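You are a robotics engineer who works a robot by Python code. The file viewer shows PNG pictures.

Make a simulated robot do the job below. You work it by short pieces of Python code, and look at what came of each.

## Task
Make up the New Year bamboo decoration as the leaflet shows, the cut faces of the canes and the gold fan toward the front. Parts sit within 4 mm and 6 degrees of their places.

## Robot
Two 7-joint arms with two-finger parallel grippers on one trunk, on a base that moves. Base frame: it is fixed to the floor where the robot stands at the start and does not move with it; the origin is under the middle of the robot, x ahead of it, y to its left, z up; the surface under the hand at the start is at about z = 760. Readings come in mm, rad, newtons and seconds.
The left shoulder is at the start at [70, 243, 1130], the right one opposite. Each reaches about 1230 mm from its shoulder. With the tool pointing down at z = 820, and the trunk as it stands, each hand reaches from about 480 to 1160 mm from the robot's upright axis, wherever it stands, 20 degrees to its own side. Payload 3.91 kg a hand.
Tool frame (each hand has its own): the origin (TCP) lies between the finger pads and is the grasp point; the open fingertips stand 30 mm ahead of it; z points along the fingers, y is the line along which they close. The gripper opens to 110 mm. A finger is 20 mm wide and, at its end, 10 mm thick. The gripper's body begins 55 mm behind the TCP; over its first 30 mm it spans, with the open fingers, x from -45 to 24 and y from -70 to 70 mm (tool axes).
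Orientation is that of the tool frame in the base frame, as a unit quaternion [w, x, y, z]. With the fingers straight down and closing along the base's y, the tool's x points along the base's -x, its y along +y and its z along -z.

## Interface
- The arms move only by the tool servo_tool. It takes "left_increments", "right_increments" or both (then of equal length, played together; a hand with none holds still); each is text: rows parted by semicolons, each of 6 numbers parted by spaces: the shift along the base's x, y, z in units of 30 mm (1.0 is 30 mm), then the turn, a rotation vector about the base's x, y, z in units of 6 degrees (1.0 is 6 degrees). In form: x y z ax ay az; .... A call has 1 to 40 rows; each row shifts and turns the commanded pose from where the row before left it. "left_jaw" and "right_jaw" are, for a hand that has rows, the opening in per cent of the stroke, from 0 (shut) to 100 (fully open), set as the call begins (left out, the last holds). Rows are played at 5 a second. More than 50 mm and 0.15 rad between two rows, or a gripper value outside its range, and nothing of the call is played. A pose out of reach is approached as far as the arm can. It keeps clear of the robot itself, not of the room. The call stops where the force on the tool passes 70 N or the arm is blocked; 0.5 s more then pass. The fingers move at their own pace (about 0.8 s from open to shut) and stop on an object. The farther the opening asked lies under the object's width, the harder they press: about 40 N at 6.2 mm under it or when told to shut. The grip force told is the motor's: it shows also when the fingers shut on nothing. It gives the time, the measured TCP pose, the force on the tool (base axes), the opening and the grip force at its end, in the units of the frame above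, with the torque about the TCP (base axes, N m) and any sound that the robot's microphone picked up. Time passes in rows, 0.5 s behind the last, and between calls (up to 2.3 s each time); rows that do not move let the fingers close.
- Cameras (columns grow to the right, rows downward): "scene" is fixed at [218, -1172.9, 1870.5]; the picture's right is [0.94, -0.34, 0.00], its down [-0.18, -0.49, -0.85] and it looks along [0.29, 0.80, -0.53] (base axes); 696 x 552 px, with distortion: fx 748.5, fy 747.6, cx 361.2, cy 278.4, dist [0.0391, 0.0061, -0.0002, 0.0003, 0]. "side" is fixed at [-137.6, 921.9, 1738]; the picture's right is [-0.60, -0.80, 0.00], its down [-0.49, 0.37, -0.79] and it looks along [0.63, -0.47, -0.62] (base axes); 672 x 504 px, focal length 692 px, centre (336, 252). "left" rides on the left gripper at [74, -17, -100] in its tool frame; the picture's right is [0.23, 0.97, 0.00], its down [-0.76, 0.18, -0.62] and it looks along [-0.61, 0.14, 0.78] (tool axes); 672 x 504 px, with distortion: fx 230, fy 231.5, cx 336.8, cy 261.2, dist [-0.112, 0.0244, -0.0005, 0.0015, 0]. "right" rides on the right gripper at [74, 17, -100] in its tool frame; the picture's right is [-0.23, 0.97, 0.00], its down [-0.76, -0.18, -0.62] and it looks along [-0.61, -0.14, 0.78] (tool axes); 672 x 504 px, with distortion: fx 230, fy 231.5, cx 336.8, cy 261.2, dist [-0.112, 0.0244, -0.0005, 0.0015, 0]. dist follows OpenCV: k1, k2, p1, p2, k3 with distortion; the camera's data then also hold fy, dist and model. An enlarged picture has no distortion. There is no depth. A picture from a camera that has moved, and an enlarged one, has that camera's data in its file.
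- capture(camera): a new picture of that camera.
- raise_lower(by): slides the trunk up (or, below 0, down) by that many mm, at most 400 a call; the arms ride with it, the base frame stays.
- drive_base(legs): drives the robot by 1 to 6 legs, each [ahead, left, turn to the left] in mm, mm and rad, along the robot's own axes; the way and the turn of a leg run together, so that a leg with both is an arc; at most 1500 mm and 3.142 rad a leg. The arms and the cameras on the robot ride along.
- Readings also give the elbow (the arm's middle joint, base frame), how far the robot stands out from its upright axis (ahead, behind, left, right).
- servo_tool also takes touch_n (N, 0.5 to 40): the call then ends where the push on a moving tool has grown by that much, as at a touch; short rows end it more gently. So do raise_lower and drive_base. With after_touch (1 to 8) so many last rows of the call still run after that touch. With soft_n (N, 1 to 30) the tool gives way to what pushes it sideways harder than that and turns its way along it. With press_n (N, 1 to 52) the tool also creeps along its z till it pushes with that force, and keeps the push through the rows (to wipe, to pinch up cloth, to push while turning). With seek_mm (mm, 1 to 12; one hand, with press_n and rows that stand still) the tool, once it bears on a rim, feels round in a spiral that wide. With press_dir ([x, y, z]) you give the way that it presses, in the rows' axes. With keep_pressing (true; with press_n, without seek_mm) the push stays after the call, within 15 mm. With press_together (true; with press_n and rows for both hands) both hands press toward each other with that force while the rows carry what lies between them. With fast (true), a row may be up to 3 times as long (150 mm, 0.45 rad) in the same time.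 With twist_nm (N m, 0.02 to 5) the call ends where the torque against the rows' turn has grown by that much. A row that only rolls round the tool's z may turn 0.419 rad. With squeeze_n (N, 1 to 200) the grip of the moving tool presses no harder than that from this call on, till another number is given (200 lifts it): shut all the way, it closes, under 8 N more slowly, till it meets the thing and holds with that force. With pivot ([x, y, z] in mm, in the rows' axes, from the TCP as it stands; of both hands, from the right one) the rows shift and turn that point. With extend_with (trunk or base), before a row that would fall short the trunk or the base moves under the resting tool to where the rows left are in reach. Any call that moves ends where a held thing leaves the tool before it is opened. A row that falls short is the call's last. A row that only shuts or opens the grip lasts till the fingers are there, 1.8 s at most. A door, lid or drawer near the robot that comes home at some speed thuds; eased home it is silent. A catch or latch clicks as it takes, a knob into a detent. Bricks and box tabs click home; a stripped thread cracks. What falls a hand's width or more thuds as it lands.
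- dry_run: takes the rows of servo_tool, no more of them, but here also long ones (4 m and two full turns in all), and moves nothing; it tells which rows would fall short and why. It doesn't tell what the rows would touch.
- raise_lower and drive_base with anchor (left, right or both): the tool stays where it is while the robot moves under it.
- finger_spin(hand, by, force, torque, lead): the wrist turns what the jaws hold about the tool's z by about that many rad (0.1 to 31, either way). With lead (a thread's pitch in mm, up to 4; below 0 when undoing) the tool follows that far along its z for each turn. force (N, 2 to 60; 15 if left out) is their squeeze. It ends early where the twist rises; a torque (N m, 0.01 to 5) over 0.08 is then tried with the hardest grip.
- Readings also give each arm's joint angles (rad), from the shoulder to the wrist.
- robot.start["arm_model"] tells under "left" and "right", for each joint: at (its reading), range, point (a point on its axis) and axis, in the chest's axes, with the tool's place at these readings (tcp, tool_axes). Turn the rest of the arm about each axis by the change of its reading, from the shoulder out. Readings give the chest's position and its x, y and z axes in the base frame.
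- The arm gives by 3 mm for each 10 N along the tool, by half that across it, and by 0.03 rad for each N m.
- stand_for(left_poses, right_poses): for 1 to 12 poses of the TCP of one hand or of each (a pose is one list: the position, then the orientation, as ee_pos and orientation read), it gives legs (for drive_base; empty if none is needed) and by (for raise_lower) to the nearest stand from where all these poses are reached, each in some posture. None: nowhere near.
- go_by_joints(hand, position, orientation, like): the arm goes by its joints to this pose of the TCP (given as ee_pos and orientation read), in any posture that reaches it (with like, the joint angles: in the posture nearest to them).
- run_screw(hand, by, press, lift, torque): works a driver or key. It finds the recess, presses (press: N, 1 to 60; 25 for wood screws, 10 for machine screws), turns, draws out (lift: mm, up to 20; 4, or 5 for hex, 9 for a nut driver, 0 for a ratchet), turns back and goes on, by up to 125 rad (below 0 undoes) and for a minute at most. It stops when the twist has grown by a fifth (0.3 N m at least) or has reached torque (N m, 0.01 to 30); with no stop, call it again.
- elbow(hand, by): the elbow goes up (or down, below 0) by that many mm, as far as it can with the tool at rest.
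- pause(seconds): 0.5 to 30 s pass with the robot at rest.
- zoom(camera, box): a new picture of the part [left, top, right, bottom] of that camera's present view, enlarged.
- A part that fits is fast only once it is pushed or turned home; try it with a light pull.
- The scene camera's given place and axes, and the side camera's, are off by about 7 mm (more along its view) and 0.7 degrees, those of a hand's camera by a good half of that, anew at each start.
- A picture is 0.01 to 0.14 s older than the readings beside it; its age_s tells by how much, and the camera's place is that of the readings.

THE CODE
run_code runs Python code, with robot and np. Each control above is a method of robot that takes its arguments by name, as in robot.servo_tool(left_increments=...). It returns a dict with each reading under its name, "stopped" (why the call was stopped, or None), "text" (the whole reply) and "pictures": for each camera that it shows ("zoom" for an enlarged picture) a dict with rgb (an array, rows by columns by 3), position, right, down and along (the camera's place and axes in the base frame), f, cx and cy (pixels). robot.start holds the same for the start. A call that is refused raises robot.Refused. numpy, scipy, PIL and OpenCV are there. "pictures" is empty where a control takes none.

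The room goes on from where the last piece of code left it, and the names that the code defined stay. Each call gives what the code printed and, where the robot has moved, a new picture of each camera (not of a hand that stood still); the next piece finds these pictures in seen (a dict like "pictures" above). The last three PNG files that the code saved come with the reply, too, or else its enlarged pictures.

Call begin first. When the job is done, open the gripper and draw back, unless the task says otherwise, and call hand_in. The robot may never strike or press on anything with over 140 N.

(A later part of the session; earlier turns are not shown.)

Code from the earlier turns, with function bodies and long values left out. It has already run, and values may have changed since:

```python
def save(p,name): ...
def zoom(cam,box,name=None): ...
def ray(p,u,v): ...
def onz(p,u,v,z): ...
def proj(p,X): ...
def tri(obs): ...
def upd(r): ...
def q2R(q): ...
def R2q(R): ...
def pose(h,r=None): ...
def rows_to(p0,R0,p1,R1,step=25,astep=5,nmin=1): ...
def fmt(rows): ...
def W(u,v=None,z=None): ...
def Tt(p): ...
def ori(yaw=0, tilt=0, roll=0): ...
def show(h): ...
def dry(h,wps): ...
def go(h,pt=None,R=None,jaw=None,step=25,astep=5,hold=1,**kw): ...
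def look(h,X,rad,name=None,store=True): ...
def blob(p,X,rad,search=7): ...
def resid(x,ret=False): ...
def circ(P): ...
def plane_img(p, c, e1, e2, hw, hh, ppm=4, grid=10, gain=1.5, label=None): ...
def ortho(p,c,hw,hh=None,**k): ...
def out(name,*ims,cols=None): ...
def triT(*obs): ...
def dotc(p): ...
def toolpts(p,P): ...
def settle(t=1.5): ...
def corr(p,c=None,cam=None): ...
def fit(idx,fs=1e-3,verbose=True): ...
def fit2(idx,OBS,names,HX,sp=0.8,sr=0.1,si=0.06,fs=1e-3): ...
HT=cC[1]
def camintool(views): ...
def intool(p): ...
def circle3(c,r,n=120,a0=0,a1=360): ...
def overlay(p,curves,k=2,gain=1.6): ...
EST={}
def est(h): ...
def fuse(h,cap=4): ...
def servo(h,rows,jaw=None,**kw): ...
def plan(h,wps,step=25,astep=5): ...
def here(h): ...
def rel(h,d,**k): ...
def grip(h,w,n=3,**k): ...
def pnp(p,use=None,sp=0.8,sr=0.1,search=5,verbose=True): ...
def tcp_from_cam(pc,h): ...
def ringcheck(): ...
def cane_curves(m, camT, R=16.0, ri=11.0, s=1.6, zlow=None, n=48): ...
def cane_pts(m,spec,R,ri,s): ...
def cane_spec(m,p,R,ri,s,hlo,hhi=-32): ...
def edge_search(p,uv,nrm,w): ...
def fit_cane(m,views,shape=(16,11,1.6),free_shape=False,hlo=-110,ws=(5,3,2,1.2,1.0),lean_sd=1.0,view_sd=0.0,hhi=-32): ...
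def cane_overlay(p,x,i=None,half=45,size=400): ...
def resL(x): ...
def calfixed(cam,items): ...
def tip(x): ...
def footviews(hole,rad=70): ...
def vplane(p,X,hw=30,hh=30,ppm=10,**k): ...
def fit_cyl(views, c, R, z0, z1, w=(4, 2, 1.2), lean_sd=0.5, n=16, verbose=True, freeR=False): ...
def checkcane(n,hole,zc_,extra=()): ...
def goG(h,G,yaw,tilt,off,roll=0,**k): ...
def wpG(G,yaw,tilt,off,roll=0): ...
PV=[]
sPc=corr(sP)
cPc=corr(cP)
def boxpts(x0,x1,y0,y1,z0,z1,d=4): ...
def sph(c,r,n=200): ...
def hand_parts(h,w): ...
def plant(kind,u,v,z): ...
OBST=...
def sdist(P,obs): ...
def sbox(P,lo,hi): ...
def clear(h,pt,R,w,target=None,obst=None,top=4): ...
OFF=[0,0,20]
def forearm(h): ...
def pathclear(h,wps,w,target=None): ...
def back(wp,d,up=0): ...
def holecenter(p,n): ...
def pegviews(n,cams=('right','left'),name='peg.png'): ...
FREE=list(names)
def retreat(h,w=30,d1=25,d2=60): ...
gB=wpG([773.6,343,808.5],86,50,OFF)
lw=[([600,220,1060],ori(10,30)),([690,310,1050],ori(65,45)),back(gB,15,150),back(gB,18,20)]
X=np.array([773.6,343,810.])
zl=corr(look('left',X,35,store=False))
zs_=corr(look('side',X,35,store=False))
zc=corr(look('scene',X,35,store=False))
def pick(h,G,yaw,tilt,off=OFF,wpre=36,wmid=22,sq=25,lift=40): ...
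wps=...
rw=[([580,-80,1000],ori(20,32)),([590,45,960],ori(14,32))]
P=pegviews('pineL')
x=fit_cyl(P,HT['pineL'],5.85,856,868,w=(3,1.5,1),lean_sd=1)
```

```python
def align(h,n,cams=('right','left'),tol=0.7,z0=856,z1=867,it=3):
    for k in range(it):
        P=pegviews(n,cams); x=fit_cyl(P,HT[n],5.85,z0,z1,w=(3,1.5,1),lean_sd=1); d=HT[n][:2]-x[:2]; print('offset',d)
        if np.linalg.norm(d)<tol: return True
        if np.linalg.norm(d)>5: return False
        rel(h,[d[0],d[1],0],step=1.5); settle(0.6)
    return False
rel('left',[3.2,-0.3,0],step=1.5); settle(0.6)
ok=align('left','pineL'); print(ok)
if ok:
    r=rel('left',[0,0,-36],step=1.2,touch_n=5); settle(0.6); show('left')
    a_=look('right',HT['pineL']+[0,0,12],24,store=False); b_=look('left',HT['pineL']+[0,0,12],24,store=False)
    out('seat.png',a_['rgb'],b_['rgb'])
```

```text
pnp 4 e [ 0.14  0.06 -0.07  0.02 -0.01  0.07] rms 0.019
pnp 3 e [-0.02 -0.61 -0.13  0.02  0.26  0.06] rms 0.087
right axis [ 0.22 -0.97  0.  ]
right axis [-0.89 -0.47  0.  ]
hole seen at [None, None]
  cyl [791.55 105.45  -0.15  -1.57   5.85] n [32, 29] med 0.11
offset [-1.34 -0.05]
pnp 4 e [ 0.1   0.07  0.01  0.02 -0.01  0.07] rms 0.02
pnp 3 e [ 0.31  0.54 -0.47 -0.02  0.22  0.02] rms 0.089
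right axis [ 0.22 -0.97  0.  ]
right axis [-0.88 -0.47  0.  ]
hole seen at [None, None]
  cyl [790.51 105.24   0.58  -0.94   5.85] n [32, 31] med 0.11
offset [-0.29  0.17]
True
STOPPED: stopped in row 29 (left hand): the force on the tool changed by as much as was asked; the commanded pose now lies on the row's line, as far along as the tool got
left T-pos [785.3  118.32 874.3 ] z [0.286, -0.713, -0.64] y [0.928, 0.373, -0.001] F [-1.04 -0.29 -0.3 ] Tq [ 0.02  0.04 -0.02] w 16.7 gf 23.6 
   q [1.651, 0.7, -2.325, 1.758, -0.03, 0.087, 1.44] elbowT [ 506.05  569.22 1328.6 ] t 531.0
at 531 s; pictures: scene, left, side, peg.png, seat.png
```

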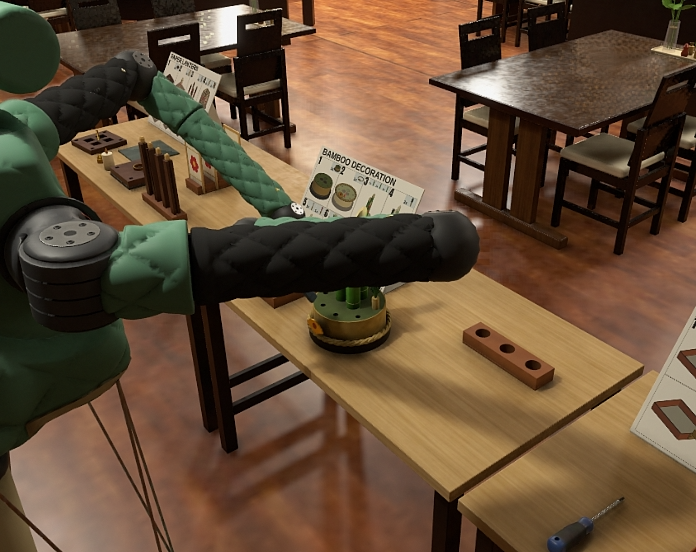

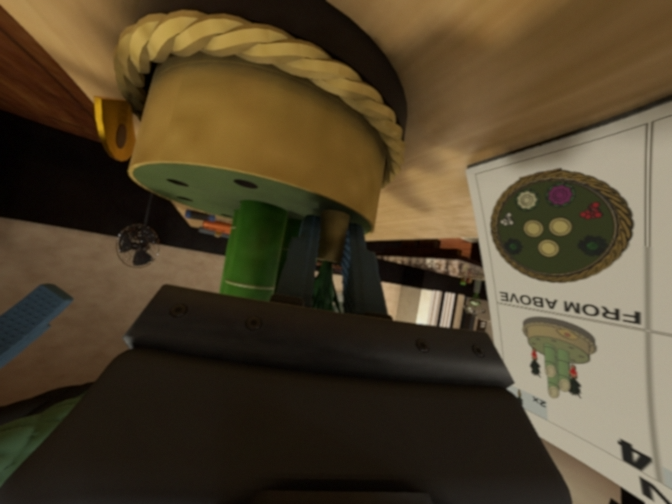

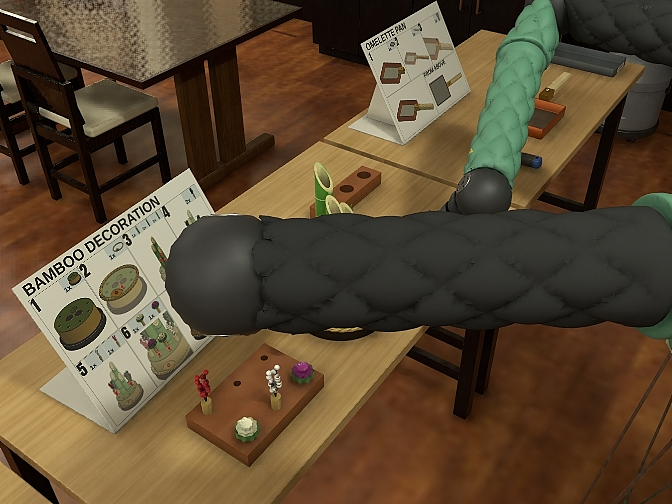

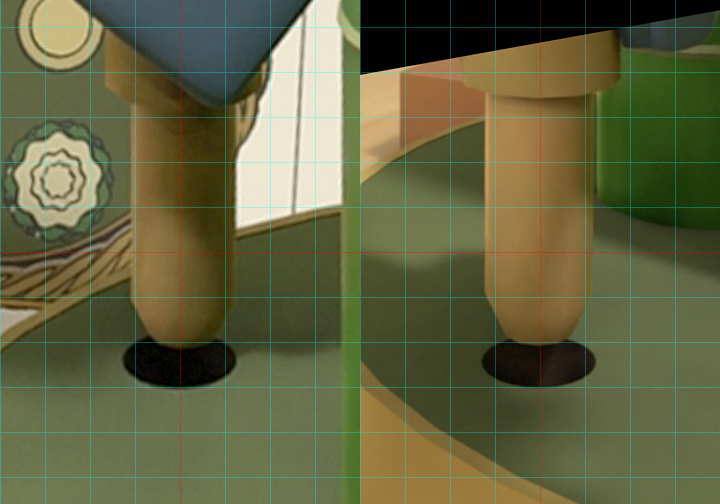

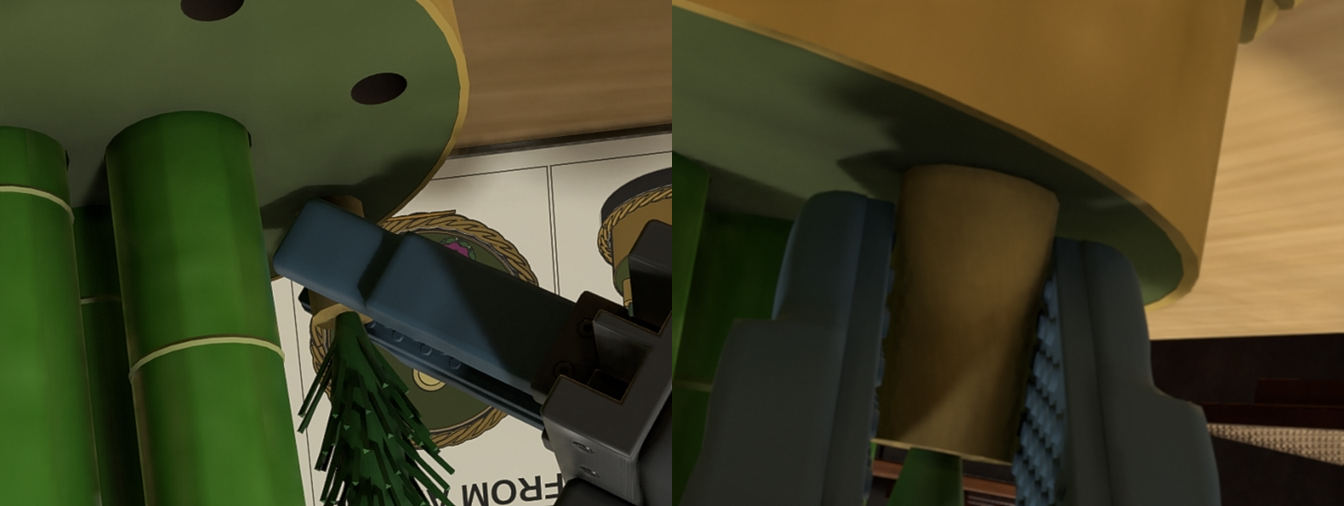

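```python
retreat('left'); show('left')
OBST['pineB']=plant('pine',790.2,105.4,844); FREE.remove('pineL')
for yaw in (-25,-35,-45):
    print('red',yaw,clear('left',*wpG([773.6,418,807.5],yaw,50,OFF),36,'red'))
    O2=dict(OBST); O2['red']=plant('berry',734.1,108.5,844)
    print('   tub',clear('left',*wpG([734.1,108.5,861.5],yaw,50,OFF),30,'red',O2))
for yaw in (25,35,45):
    print('white',yaw,clear('right',*wpG([683.8,343,807.5],yaw,50,OFF),36,'white'))
    O2=dict(OBST); O2['white']=plant('berry',733.8,-23.6,844)
    print('   tub',clear('right',*wpG([733.8,-23.6,861.5],yaw,50,OFF),30,'white',O2))
gR=wpG([773.6,418,807.5],-40,50,OFF)
lw=[(here('left')+[-20,50,90],None),back(gR,50,120),back(gR,35,10)]
print(dry('left',lw+[gR])); print(pathclear('left',lw+[gR],50,'red'))
```

```text
left T-pos [759.05 183.99 917.  ] z [0.286, -0.713, -0.64] y [0.927, 0.374, -0.002] F [0.38 0.19 0.1 ] Tq [-0.   -0.01 -0.02] w 29.4 gf 0.1 
   q [1.777, 0.815, -2.416, 1.854, -0.04, 0.136, 1.431] elbowT [ 462.95  616.4  1372.6 ] t 535.0
red -25 fing-tray:3 body-red:14 body-cabW:14 body-white:20
   tub fing-tub:3 fing-med:6 body-red:14 fing-pineB:29
red -35 fing-tray:3 body-red:14 body-cabW:14 fing-cabW:23
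   tub fing-tub:3 fing-med:10 body-red:14 fing-pineB:25
red -45 fing-tray:3 body-red:14 body-cabW:14 fing-cabW:24
   tub fing-tub:3 body-red:14 fing-med:14 fing-pineB:21
white 25 fing-tray:3 body-white:14 fing-cabP:16 fing-cabW:23
   tub fing-tub:3 fing-short:7 body-white:14 fing-pineA:29
white 35 fing-tray:3 fing-cabP:14 body-white:14 fing-cabW:23
   tub fing-tub:3 fing-short:10 body-white:14 fing-pineA:25
white 45 fing-tray:3 fing-cabP:12 body-white:14 body-cabP:17
   tub fing-tub:3 body-white:14 fing-short:14 fing-pineA:21
every row is in reach
['cam-white:29', 'fing-white:74', 'fing-cabW:27', 'fing-tray:3']
at 535 s; pictures: scene, left, side
```

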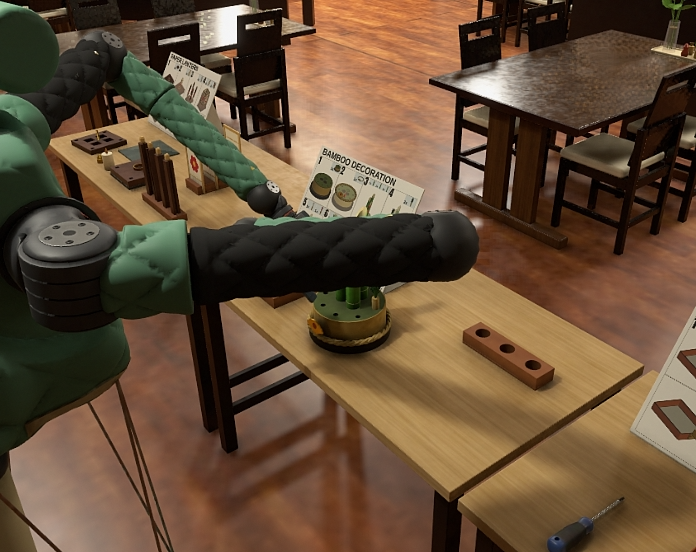

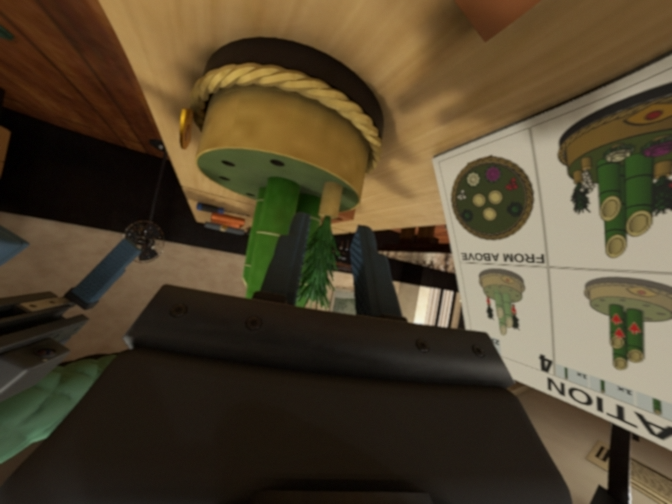

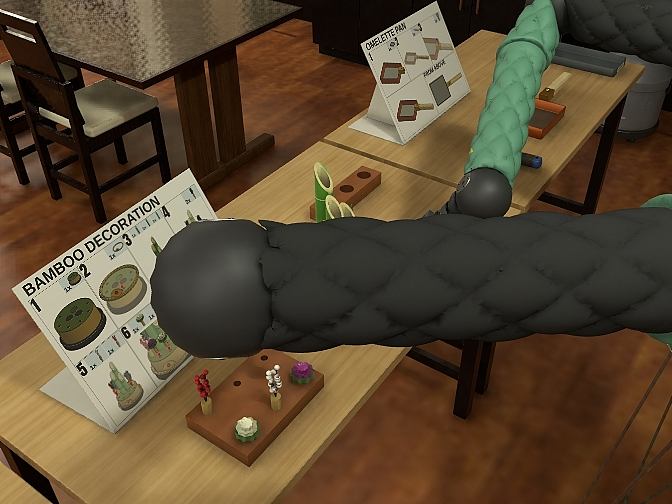

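```python
go('right',[610,-45,955],ori(45,32))
gR=wpG([773.6,418,807.5],-45,50,OFF)
lw=[(here('left')+[0,0,90],None),back(gR,50,120),back(gR,35,10)]
print(dry('left',lw+[gR])); print(pathclear('left',lw+[gR],44,'red'))
for wp in lw: go('left',*wp,jaw=44,step=16,hold=0); print(forearm('left'))
settle(1); show('left')
X=np.array([773.6,418,808.])
zl=corr(look('left',X,35,store=False)); zc=corr(look('right',X,35,store=False))
x=fit_cyl([zl,corr(PV[2]),corr(PV[3]),sPc],X[:2],8.8,796,811)
out('pb.png',*[vplane(p,X,25,35,ppm=8,grid=5) for p in (zl,zc,sPc)])
```

```text
every row is in reach
['cam-white:31', 'fing-pineB:75', 'fing-cabW:29', 'fing-tray:3']
[(186, 'white'), (202, 'med')]
[(222, 'red'), (236, 'white')]
[(138, 'red'), (143, 'cabW')]
left T-pos [743.06 449.61 853.7 ] z [0.54, -0.539, -0.647] y [0.709, 0.706, 0.003] F [-0.41  0.03  0.1 ] Tq [0.01 0.02 0.02] w 43.3 gf 0.1 
   q [1.513, 1.234, -2.161, 1.761, -0.656, 0.166, 1.934] elbowT [ 282.29  742.37 1280.3 ] t 547.4
  cyl [774.12 418.2   -0.36   0.25   8.8 ] n [32, 30, 32, 30] med 0.19
right axis [-0.65 -0.76  0.  ]
right axis [ 0.9  -0.43  0.  ]
right axis [-0.62 -0.78  0.  ]
at 547 s; pictures: scene, right, left, side, pb.png
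```

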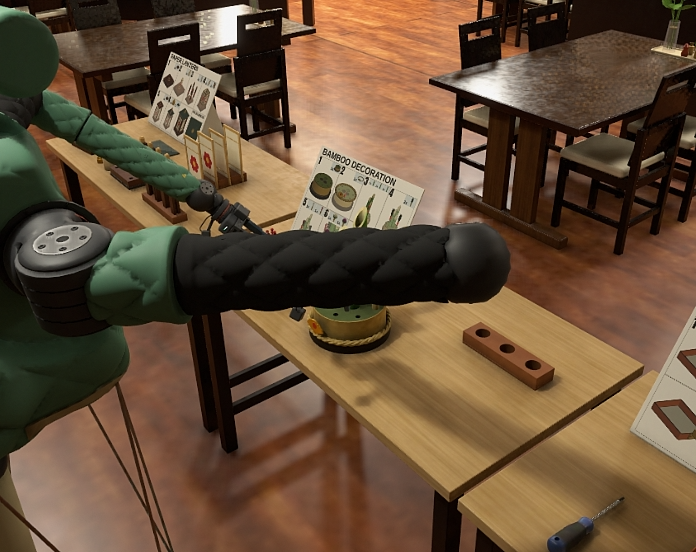

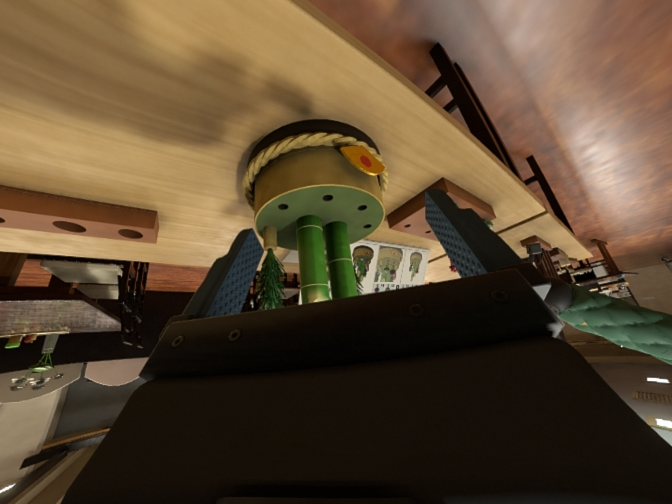

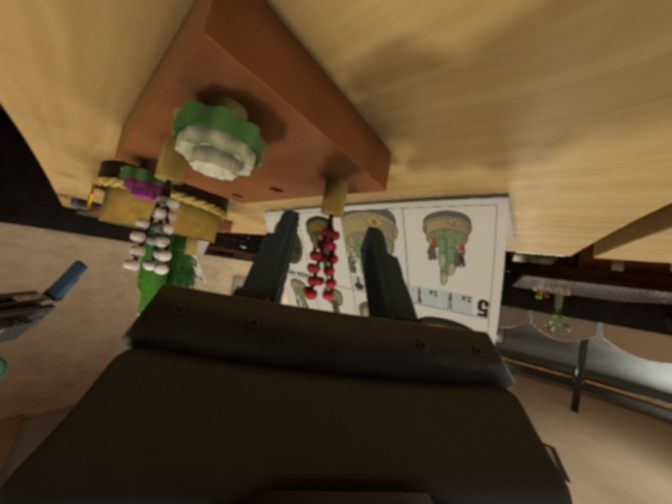

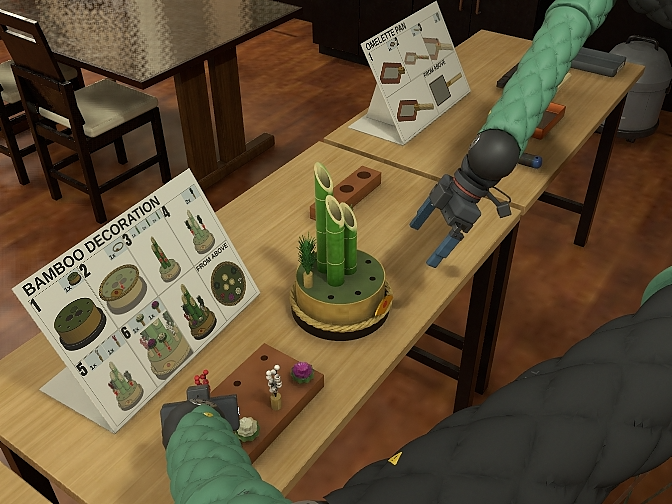

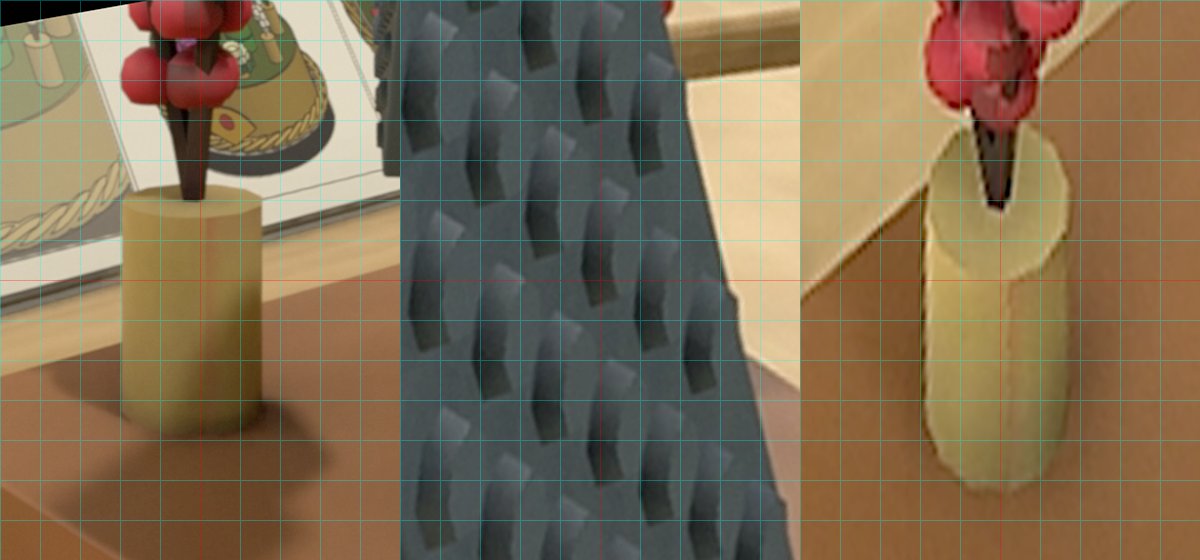

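```python
if pick('left',[774.1,418.2,807.5],-45,50):
    del OBST['red']
    wps=[wpG([774,418,975],-45,50,OFF),wpG([750,220,975],-45,50,OFF),wpG([722,135,925],-45,50,OFF),wpG([733,110,901],-45,50,OFF)]
    print(dry('left',wps)); print(pathclear('left',wps,18))
    for wp in wps:
        r=go('left',*wp,step=14,astep=4,hold=0)
        if r['stopped']: break
    goG('left',[734.1,108.5,893],-45,50,OFF,step=3,touch_n=3); settle(1); show('left')
    ok=align('left','red',cams=('right','left')); print(ok)
```

```text
left T-pos [764.44 430.34 821.8 ] z [0.537, -0.544, -0.645] y [0.711, 0.704, -0.002] F [ 0.6  -0.41 -0.2 ] Tq [-0.02 -0.03  0.  ] w 35.8 gf 0.0 
   q [1.4, 1.173, -2.07, 1.696, -0.604, 0.15, 1.88] elbowT [ 306.39  727.26 1256.6 ] t 551.3
left T-pos [764.28 430.5  821.8 ] z [0.539, -0.546, -0.642] y [0.71, 0.705, -0.004] F [-0.44 -0.7  -0.6 ] Tq [-0.03  0.01 -0.04] w 16.6 gf 22.1 
   q [1.395, 1.173, -2.065, 1.696, -0.602, 0.154, 1.876] elbowT [ 305.27  724.78 1253.3 ] t 554.6
left T-pos [763.82 429.07 861.4 ] z [0.539, -0.546, -0.642] y [0.71, 0.705, -0.004] F [-0.51  0.06  0.2 ] Tq [-0.02  0.03 -0.01] w 16.5 gf 21.9 
   q [1.555, 1.187, -2.197, 1.747, -0.637, 0.152, 1.958] elbowT [ 305.11  730.41 1289.  ] t 558.5
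every row is in reach
['body-white:59', 'fing-pineB:82', 'fing-pineB:37', 'fing-pineB:16']
left T-pos [722.89 120.15 905.6 ] z [0.544, -0.538, -0.644] y [0.705, 0.709, 0.004] F [-0.57 -0.45 -0.2 ] Tq [-0.03 -0.01  0.02] w 16.5 gf 21.3 
   q [0.166, 0.284, -0.244, 2.033, -2.477, 1.272, 2.796] elbowT [193.44 383.54 813.3 ] t 576.3
pnp 3 e [-0.7  -0.08 -0.57 -0.   -0.05  0.06] rms 0.021
pnp 3 e [-0.05 -0.58 -0.36  0.01 -0.03 -0.  ] rms 0.011
right axis [ 0.72 -0.69  0.  ]
right axis [-0.63 -0.78  0.  ]
hole seen at [None, None]
  cyl [734.48 107.82   0.2   -0.75   5.85] n [32, 32] med 0.11
offset [-0.37  0.71]
pnp 3 e [-0.71 -0.09 -0.6  -0.   -0.05  0.06] rms 0.025
pnp 2 e [-0.08  0.21  0.38 -0.    0.01  0.01] rms 0.014
right axis [ 0.72 -0.69  0.  ]
right axis [-0.63 -0.78  0.  ]
hole seen at [None, None]
  cyl [733.79 108.86  -0.25  -0.58   5.85] n [32, 32] med 0.11
offset [ 0.32 -0.32]
True
at 578 s; pictures: scene, left, side, pick.png, peg.png
```

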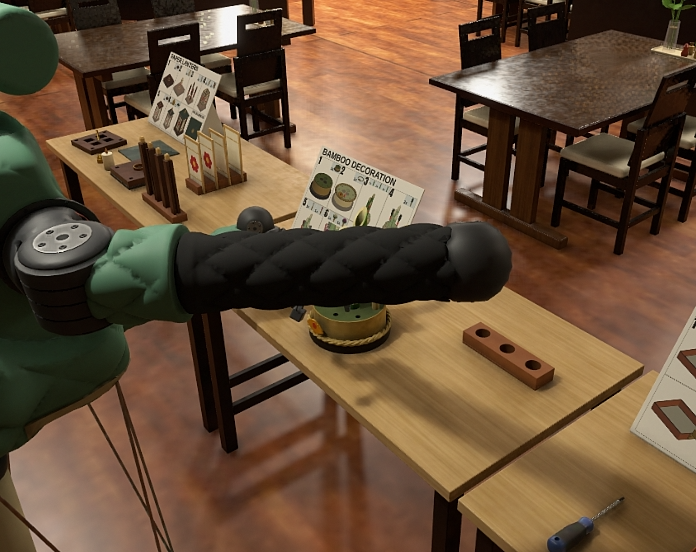

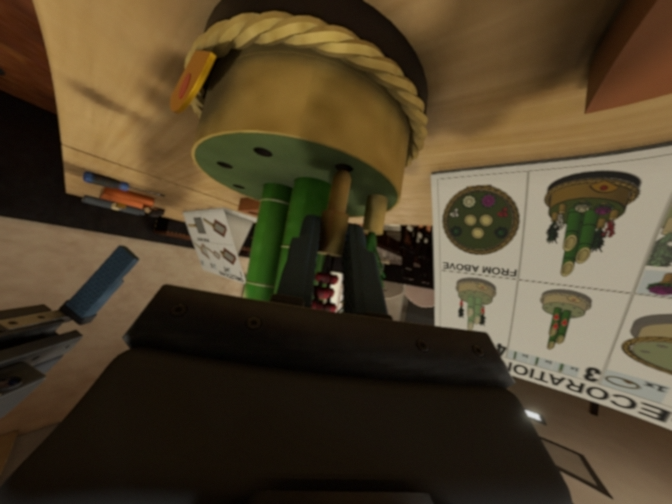

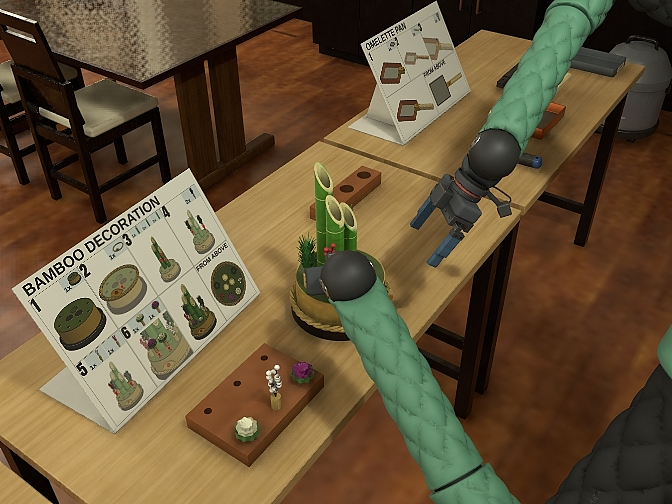

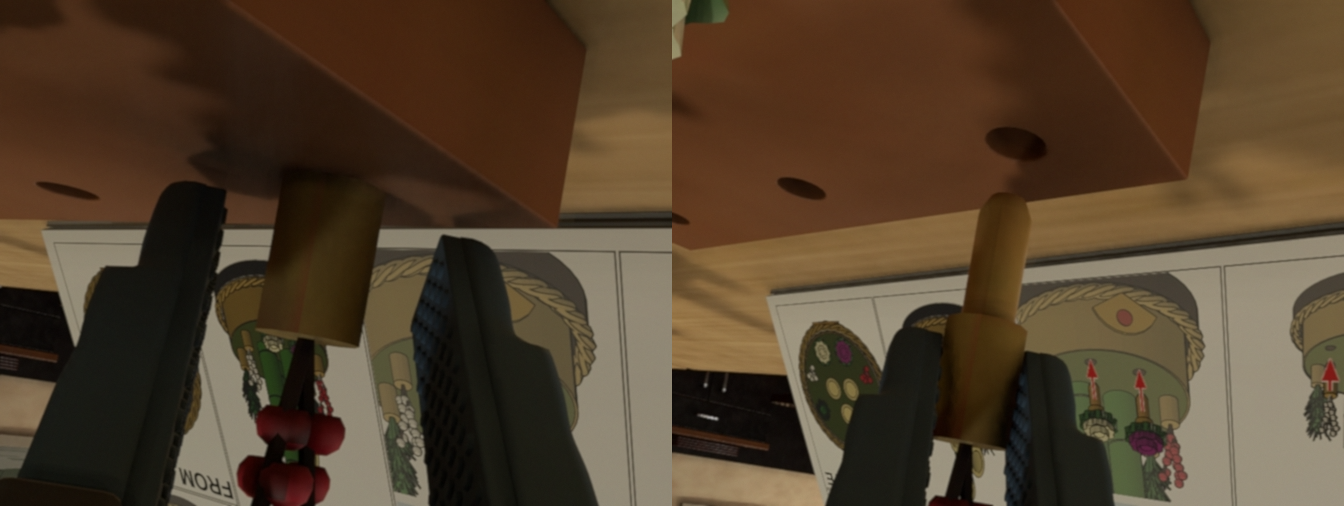

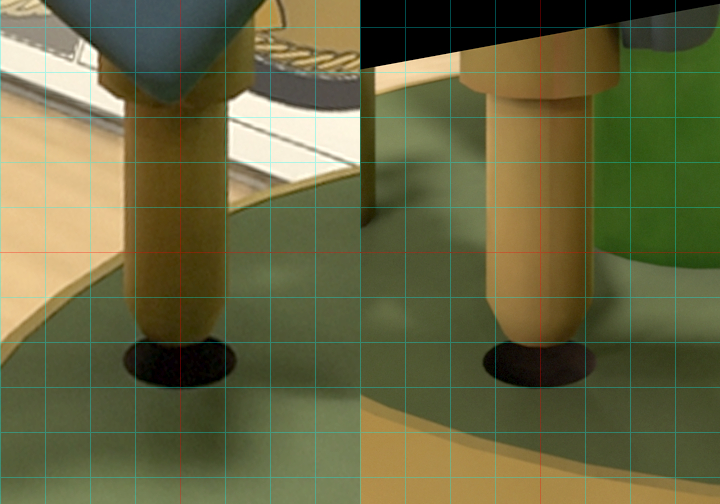

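```python
r=rel('left',[0,0,-36],step=1.2,touch_n=5); settle(0.6); show('left')
a_=look('right',HT['red']+[0,0,12],24,store=False); b_=look('left',HT['red']+[0,0,12],24,store=False)
out('seat.png',a_['rgb'],b_['rgb'])
```

```text
STOPPED: stopped in row 29 (left hand): the force on the tool changed by as much as was asked; the commanded pose now lies on the row's line, as far along as the tool got
left T-pos [723.16 118.69 874.5 ] z [0.544, -0.538, -0.644] y [0.705, 0.709, 0.004] F [0.88 0.45 1.1 ] Tq [0.   0.   0.02] w 16.5 gf 21.8 
   q [0.136, 0.279, -0.244, 1.997, -2.48, 1.22, 2.756] elbowT [177.58 382.61 805.7 ] t 584.6
at 585 s; pictures: scene, left, side, seat.png
```

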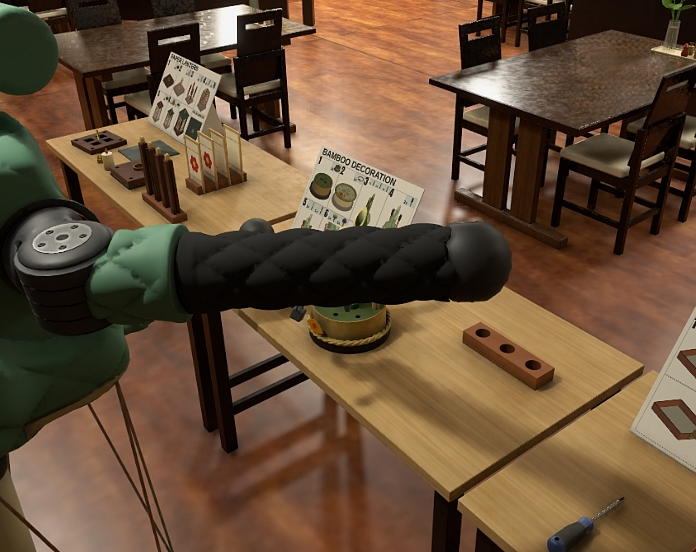

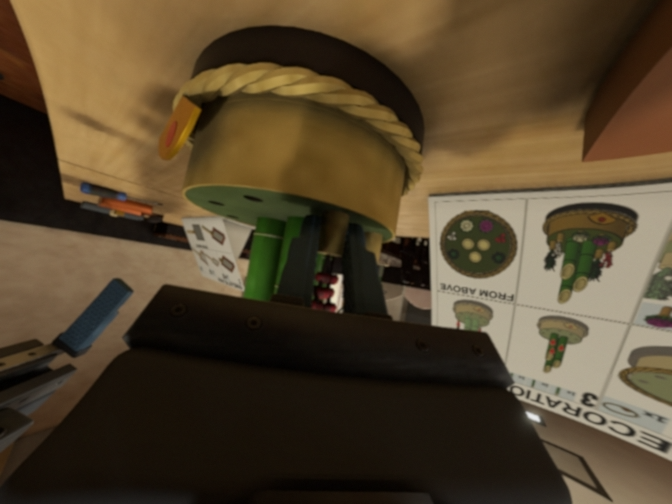

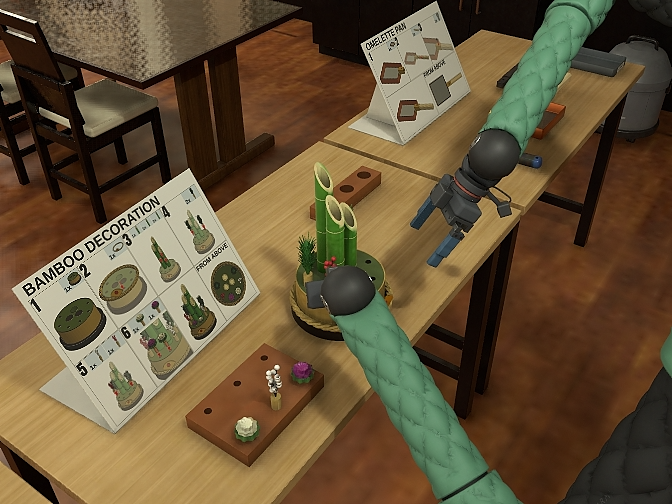

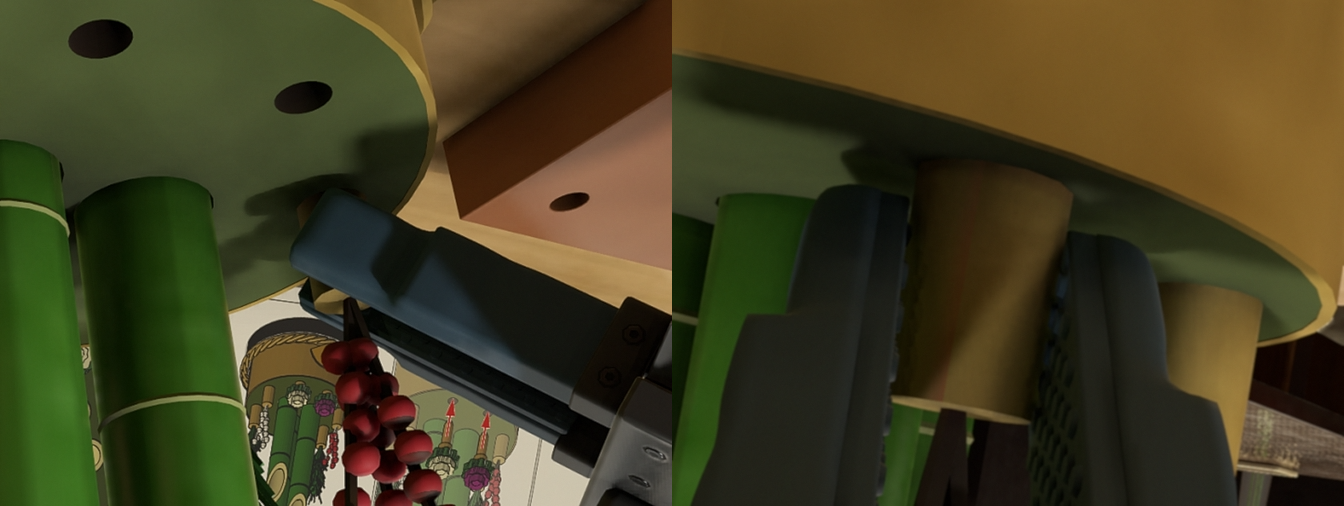

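```python
retreat('left'); show('left')
OBST['red']=plant('berry',734.1,108.5,844); FREE.remove('red')
lw=[(here('left')+[-60,60,130],None),([560,420,1150],None)]
print(dry('left',lw),pathclear('left',lw,30))
for wp in lw: go('left',*wp,step=20,hold=0)
show('left')
r=upd(robot.go_by_joints(hand='left',position=W([620,480,1170]).tolist(),orientation=R2q(ori(-30,10)),like=[1.3,1.2,-1.3,2.0,1.4,-1.5,0.3]))
EST.pop('left',None); settle(1); show('left')
```

```text
left T-pos [673.47 170.85 917.7 ] z [0.543, -0.539, -0.644] y [0.706, 0.708, 0.002] F [-0.5  -0.26  0.1 ] Tq [-0.   -0.01  0.  ] w 29.6 gf 0.1 
   q [0.068, 0.351, -0.155, 2.145, -2.403, 1.295, 2.779] elbowT [145.28 420.69 812.6 ] t 588.4
every row is in reach ['fing-red:55', 'fing-white:169']
left T-pos [ 560.71  417.42 1150.8 ] z [0.544, -0.539, -0.643] y [0.705, 0.71, 0.002] F [ 0.2  -1.01  0.5 ] Tq [-0.03  0.01  0.02] w 29.6 gf 0.1 
   q [0.079, 0.593, 0.475, 2.356, -1.81, 1.712, 2.82] elbowT [140.72 558.06 884.7 ] t 593.9
left T-pos [ 620.25  480.06 1169.8 ] z [0.156, -0.086, -0.984] y [0.493, 0.87, 0.002] F [-0.79  0.47 -0.4 ] Tq [-0.02 -0.02 -0.01] w 29.6 gf 0.1 
   q [1.161, 1.449, -1.045, 2.131, 1.557, -1.517, 0.155] elbowT [ 170.27  772.04 1299.4 ] t 603.1
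at 603 s; pictures: scene, left, side
```

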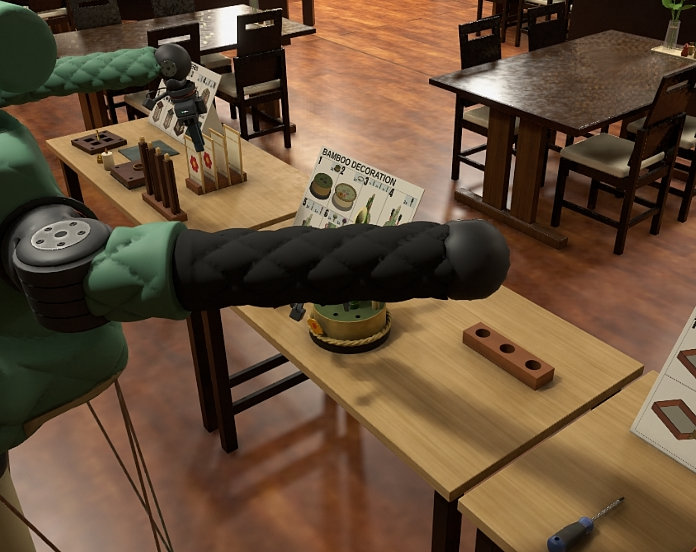

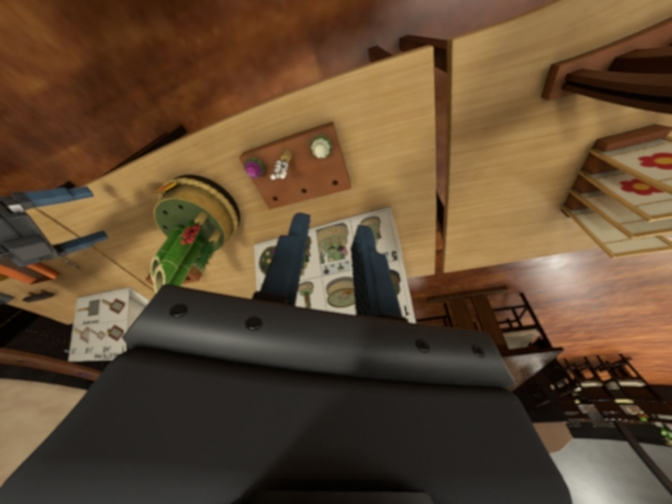

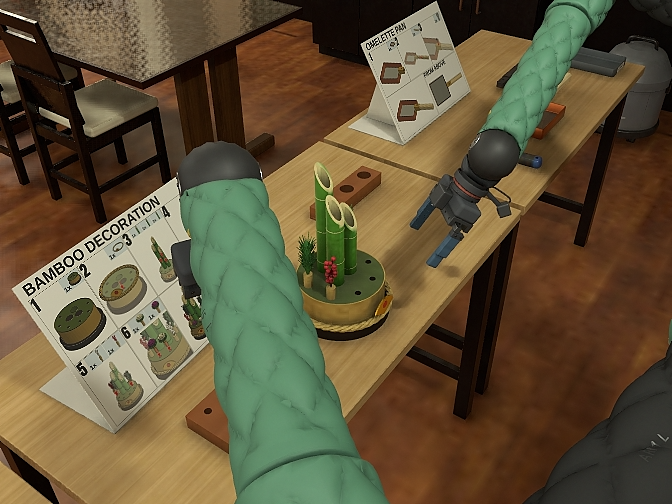

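```python
gW=wpG([684,343,807.5],40,50,OFF)
rw=[([590,120,990],ori(40,45)),back(gW,50,100),back(gW,35,10)]
print(dry('right',rw+[gW])); print(pathclear('right',rw+[gW],44,'white'))
for wp in rw: go('right',*wp,jaw=44,step=16,hold=0); print(forearm('right'))
settle(1); show('right')
X=np.array([684,343,808.])
zr=corr(look('right',X,35,store=False))
x=fit_cyl([zr,corr(PV[2]),corr(PV[3]),sPc,cPc],X[:2],8.8,796,811)
out('pb.png',*[vplane(p,X,25,35,ppm=8,grid=5) for p in (zr,cPc,sPc)])
```

```text
every row is in reach
['fing-red:90', 'fing-red:89', 'fing-cabP:19', 'fing-tray:3']
[(206, 'med'), (220, 'short')]
[(141, 'med'), (162, 'short')]
[(123, 'med'), (127, 'red')]
right T-pos [651.81 316.11 852.8 ] z [0.589, 0.492, -0.642] y [-0.639, 0.769, 0.004] F [-0.09 -0.6  -0.2 ] Tq [0.   0.01 0.01] w 44.2 gf 0.0 
   q [1.279, 0.073, -1.939, 1.717, 0.255, -0.976, 1.515] elbowT [ 584.21 -248.32 1151.7 ] t 613.0
  cyl [683.82 343.09  -0.56   0.28   8.8 ] n [25, 32, 32, 32, 32] med 0.25
right axis [ 0.57 -0.82  0.  ]
right axis [ 0.88 -0.48  0.  ]
right axis [-0.73 -0.68  0.  ]
at 613 s; pictures: scene, right, side, pb.png
```

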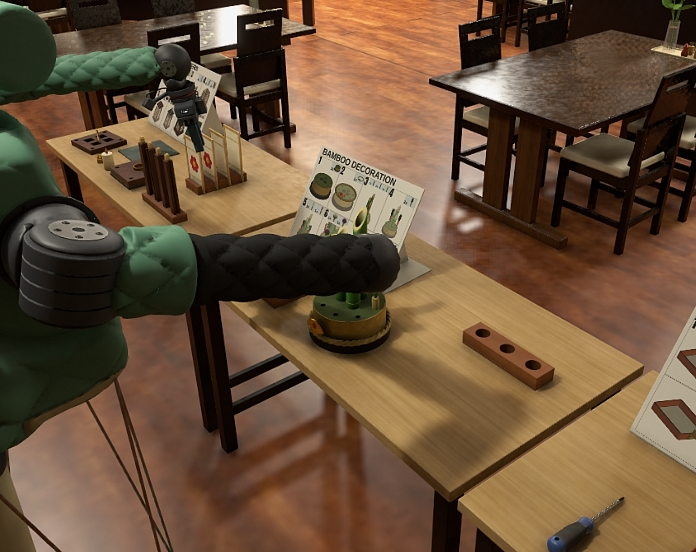

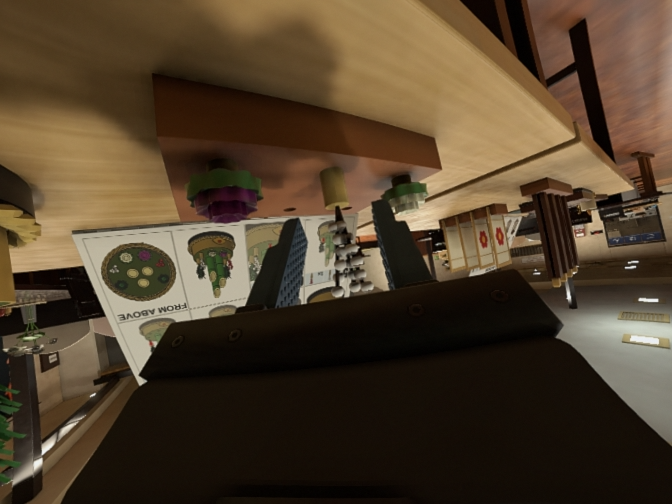

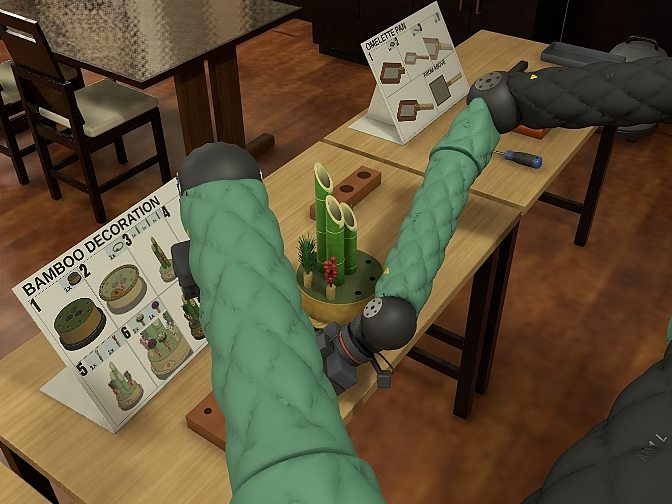

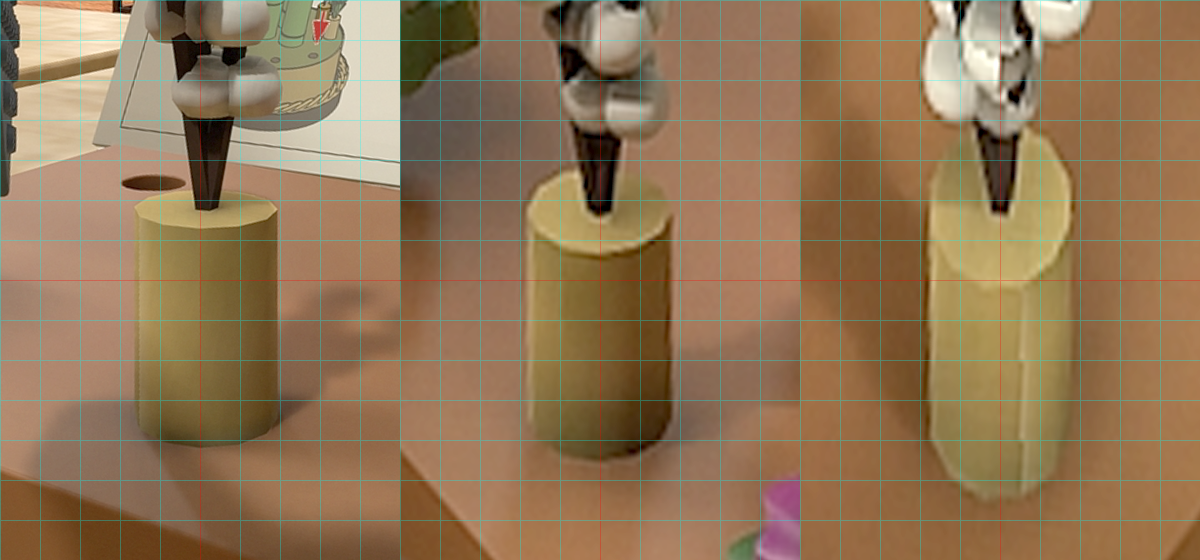

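```python
if pick('right',[684,342.9,807.5],40,50):
    del OBST['white']
    wps=[wpG([670,320,935],40,50,OFF),wpG([640,130,940],40,50,OFF),wpG([650,-30,935],40,50,OFF),wpG([712,-45,920],40,50,OFF),wpG([732,-25,901],40,50,OFF)]
    print(dry('right',wps)); print(pathclear('right',wps,18))
    for wp in wps:
        r=go('right',*wp,step=14,astep=4,hold=0)
        if r['stopped']: break
    lw=[([590,250,1060],ori(-35,25)),([590,105,965],ori(-38,30))]
    print(dry('left',lw),pathclear('left',lw,110))
    for wp in lw: go('left',*wp,jaw=110,hold=0)
    goG('right',[733.8,-23.6,893],40,50,OFF,step=3,touch_n=3); settle(1); show('right'); show('left')
    ok=align('right','white',cams=('right','left')); print(ok)
```

```text
right T-pos [672.41 333.17 821.5 ] z [0.591, 0.489, -0.642] y [-0.641, 0.768, -0.004] F [0.53 1.3  0.7 ] Tq [0.01 0.03 0.05] w 36.6 gf 0.1 
   q [1.246, 0.033, -1.948, 1.611, 0.243, -0.922, 1.503] elbowT [ 580.82 -228.39 1132.8 ] t 616.8
right T-pos [674.11 334.19 820.  ] z [0.587, 0.496, -0.64] y [-0.647, 0.763, -0.002] F [ 0.22  0.35 -0.5 ] Tq [-0.01  0.    0.  ] w 16.6 gf 24.0 
   q [1.244, 0.037, -1.948, 1.609, 0.241, -0.909, 1.496] elbowT [ 579.55 -231.65 1134.8 ] t 619.8
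right T-pos [671.53 332.41 860.2 ] z [0.587, 0.494, -0.641] y [-0.646, 0.763, -0.004] F [-0.16  0.16 -1.3 ] Tq [ 0.01  0.04 -0.01] w 16.6 gf 23.3 
   q [1.297, 0.045, -1.929, 1.665, 0.295, -0.942, 1.485] elbowT [ 587.45 -235.49 1162.1 ] t 623.7
every row is in reach
['fing-cabP:51', 'fing-red:57', 'fing-red:54', 'fing-short:43', 'fing-short:15']
every row is in reach ['fing-red:190', 'fing-red:76']
  (estimate reset, off by [ 6.39 -2.21 -0.3 ] [-0.21 -0.1  -0.25] )
right T-pos [720.85 -32.01 905.2 ] z [0.591, 0.492, -0.639] y [-0.64, 0.768, -0.001] F [-0.26  0.5  -0.3 ] Tq [-0.04 -0.02 -0.01] w 16.6 gf 23.3 
   q [1.438, 0.696, -2.021, 2.021, 0.237, -0.667, 1.379] elbowT [ 495.76 -567.2  1251.8 ] t 642.0
left T-pos [596.2  102.85 964.8 ] z [0.393, -0.313, -0.865] y [0.619, 0.785, -0.003] F [-0.13  0.57 -0.2 ] Tq [-0.01 -0.01 -0.01] w 110.0 gf 0.1 
   q [0.977, 0.908, -1.36, 2.316, 0.771, -1.215, 0.754] elbowT [ 375.22  646.04 1127.5 ] t 642.0
pnp 2 e [-0.92 -0.8   0.29  0.01 -0.07 -0.02] rms 0.016
pnp 2 e [-0.38  0.64  0.56 -0.04 -0.03  0.04] rms 0.028
right axis [ 0.55 -0.84  0.  ]
right axis [-0.62 -0.78  0.  ]
hole seen at [None, None]
  cyl [732.55 -24.15   0.04   0.03   5.85] n [32, 32] med 0.15
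offset [1.25 0.52]
pnp 2 e [-0.17 -0.12  0.2  -0.03 -0.05  0.03] rms 0.025
pnp 2 e [-0.38  0.66  0.45 -0.04 -0.03  0.04] rms 0.026
right axis [ 0.55 -0.84  0.  ]
right axis [-0.62 -0.78  0.  ]
hole seen at [None, None]
  cyl [733.06 -24.48  -0.19  -0.1    5.85] n [32, 32] med 0.13
offset [0.74 0.85]
pnp 2 e [-0.18 -0.04 -0.22 -0.04 -0.04  0.05] rms 0.035
pnp 2 e [-0.38  0.69  0.52 -0.04 -0.03  0.04] rms 0.029
right axis [ 0.55 -0.84  0.  ]
right axis [-0.62 -0.78  0.  ]
hole seen at [None, None]
  cyl [734.6  -23.15   0.1    0.07   5.85] n [32, 32] med 0.14
offset [-0.8  -0.48]
False
at 645 s; pictures: scene, right, left, side, pick.png, peg.png
```

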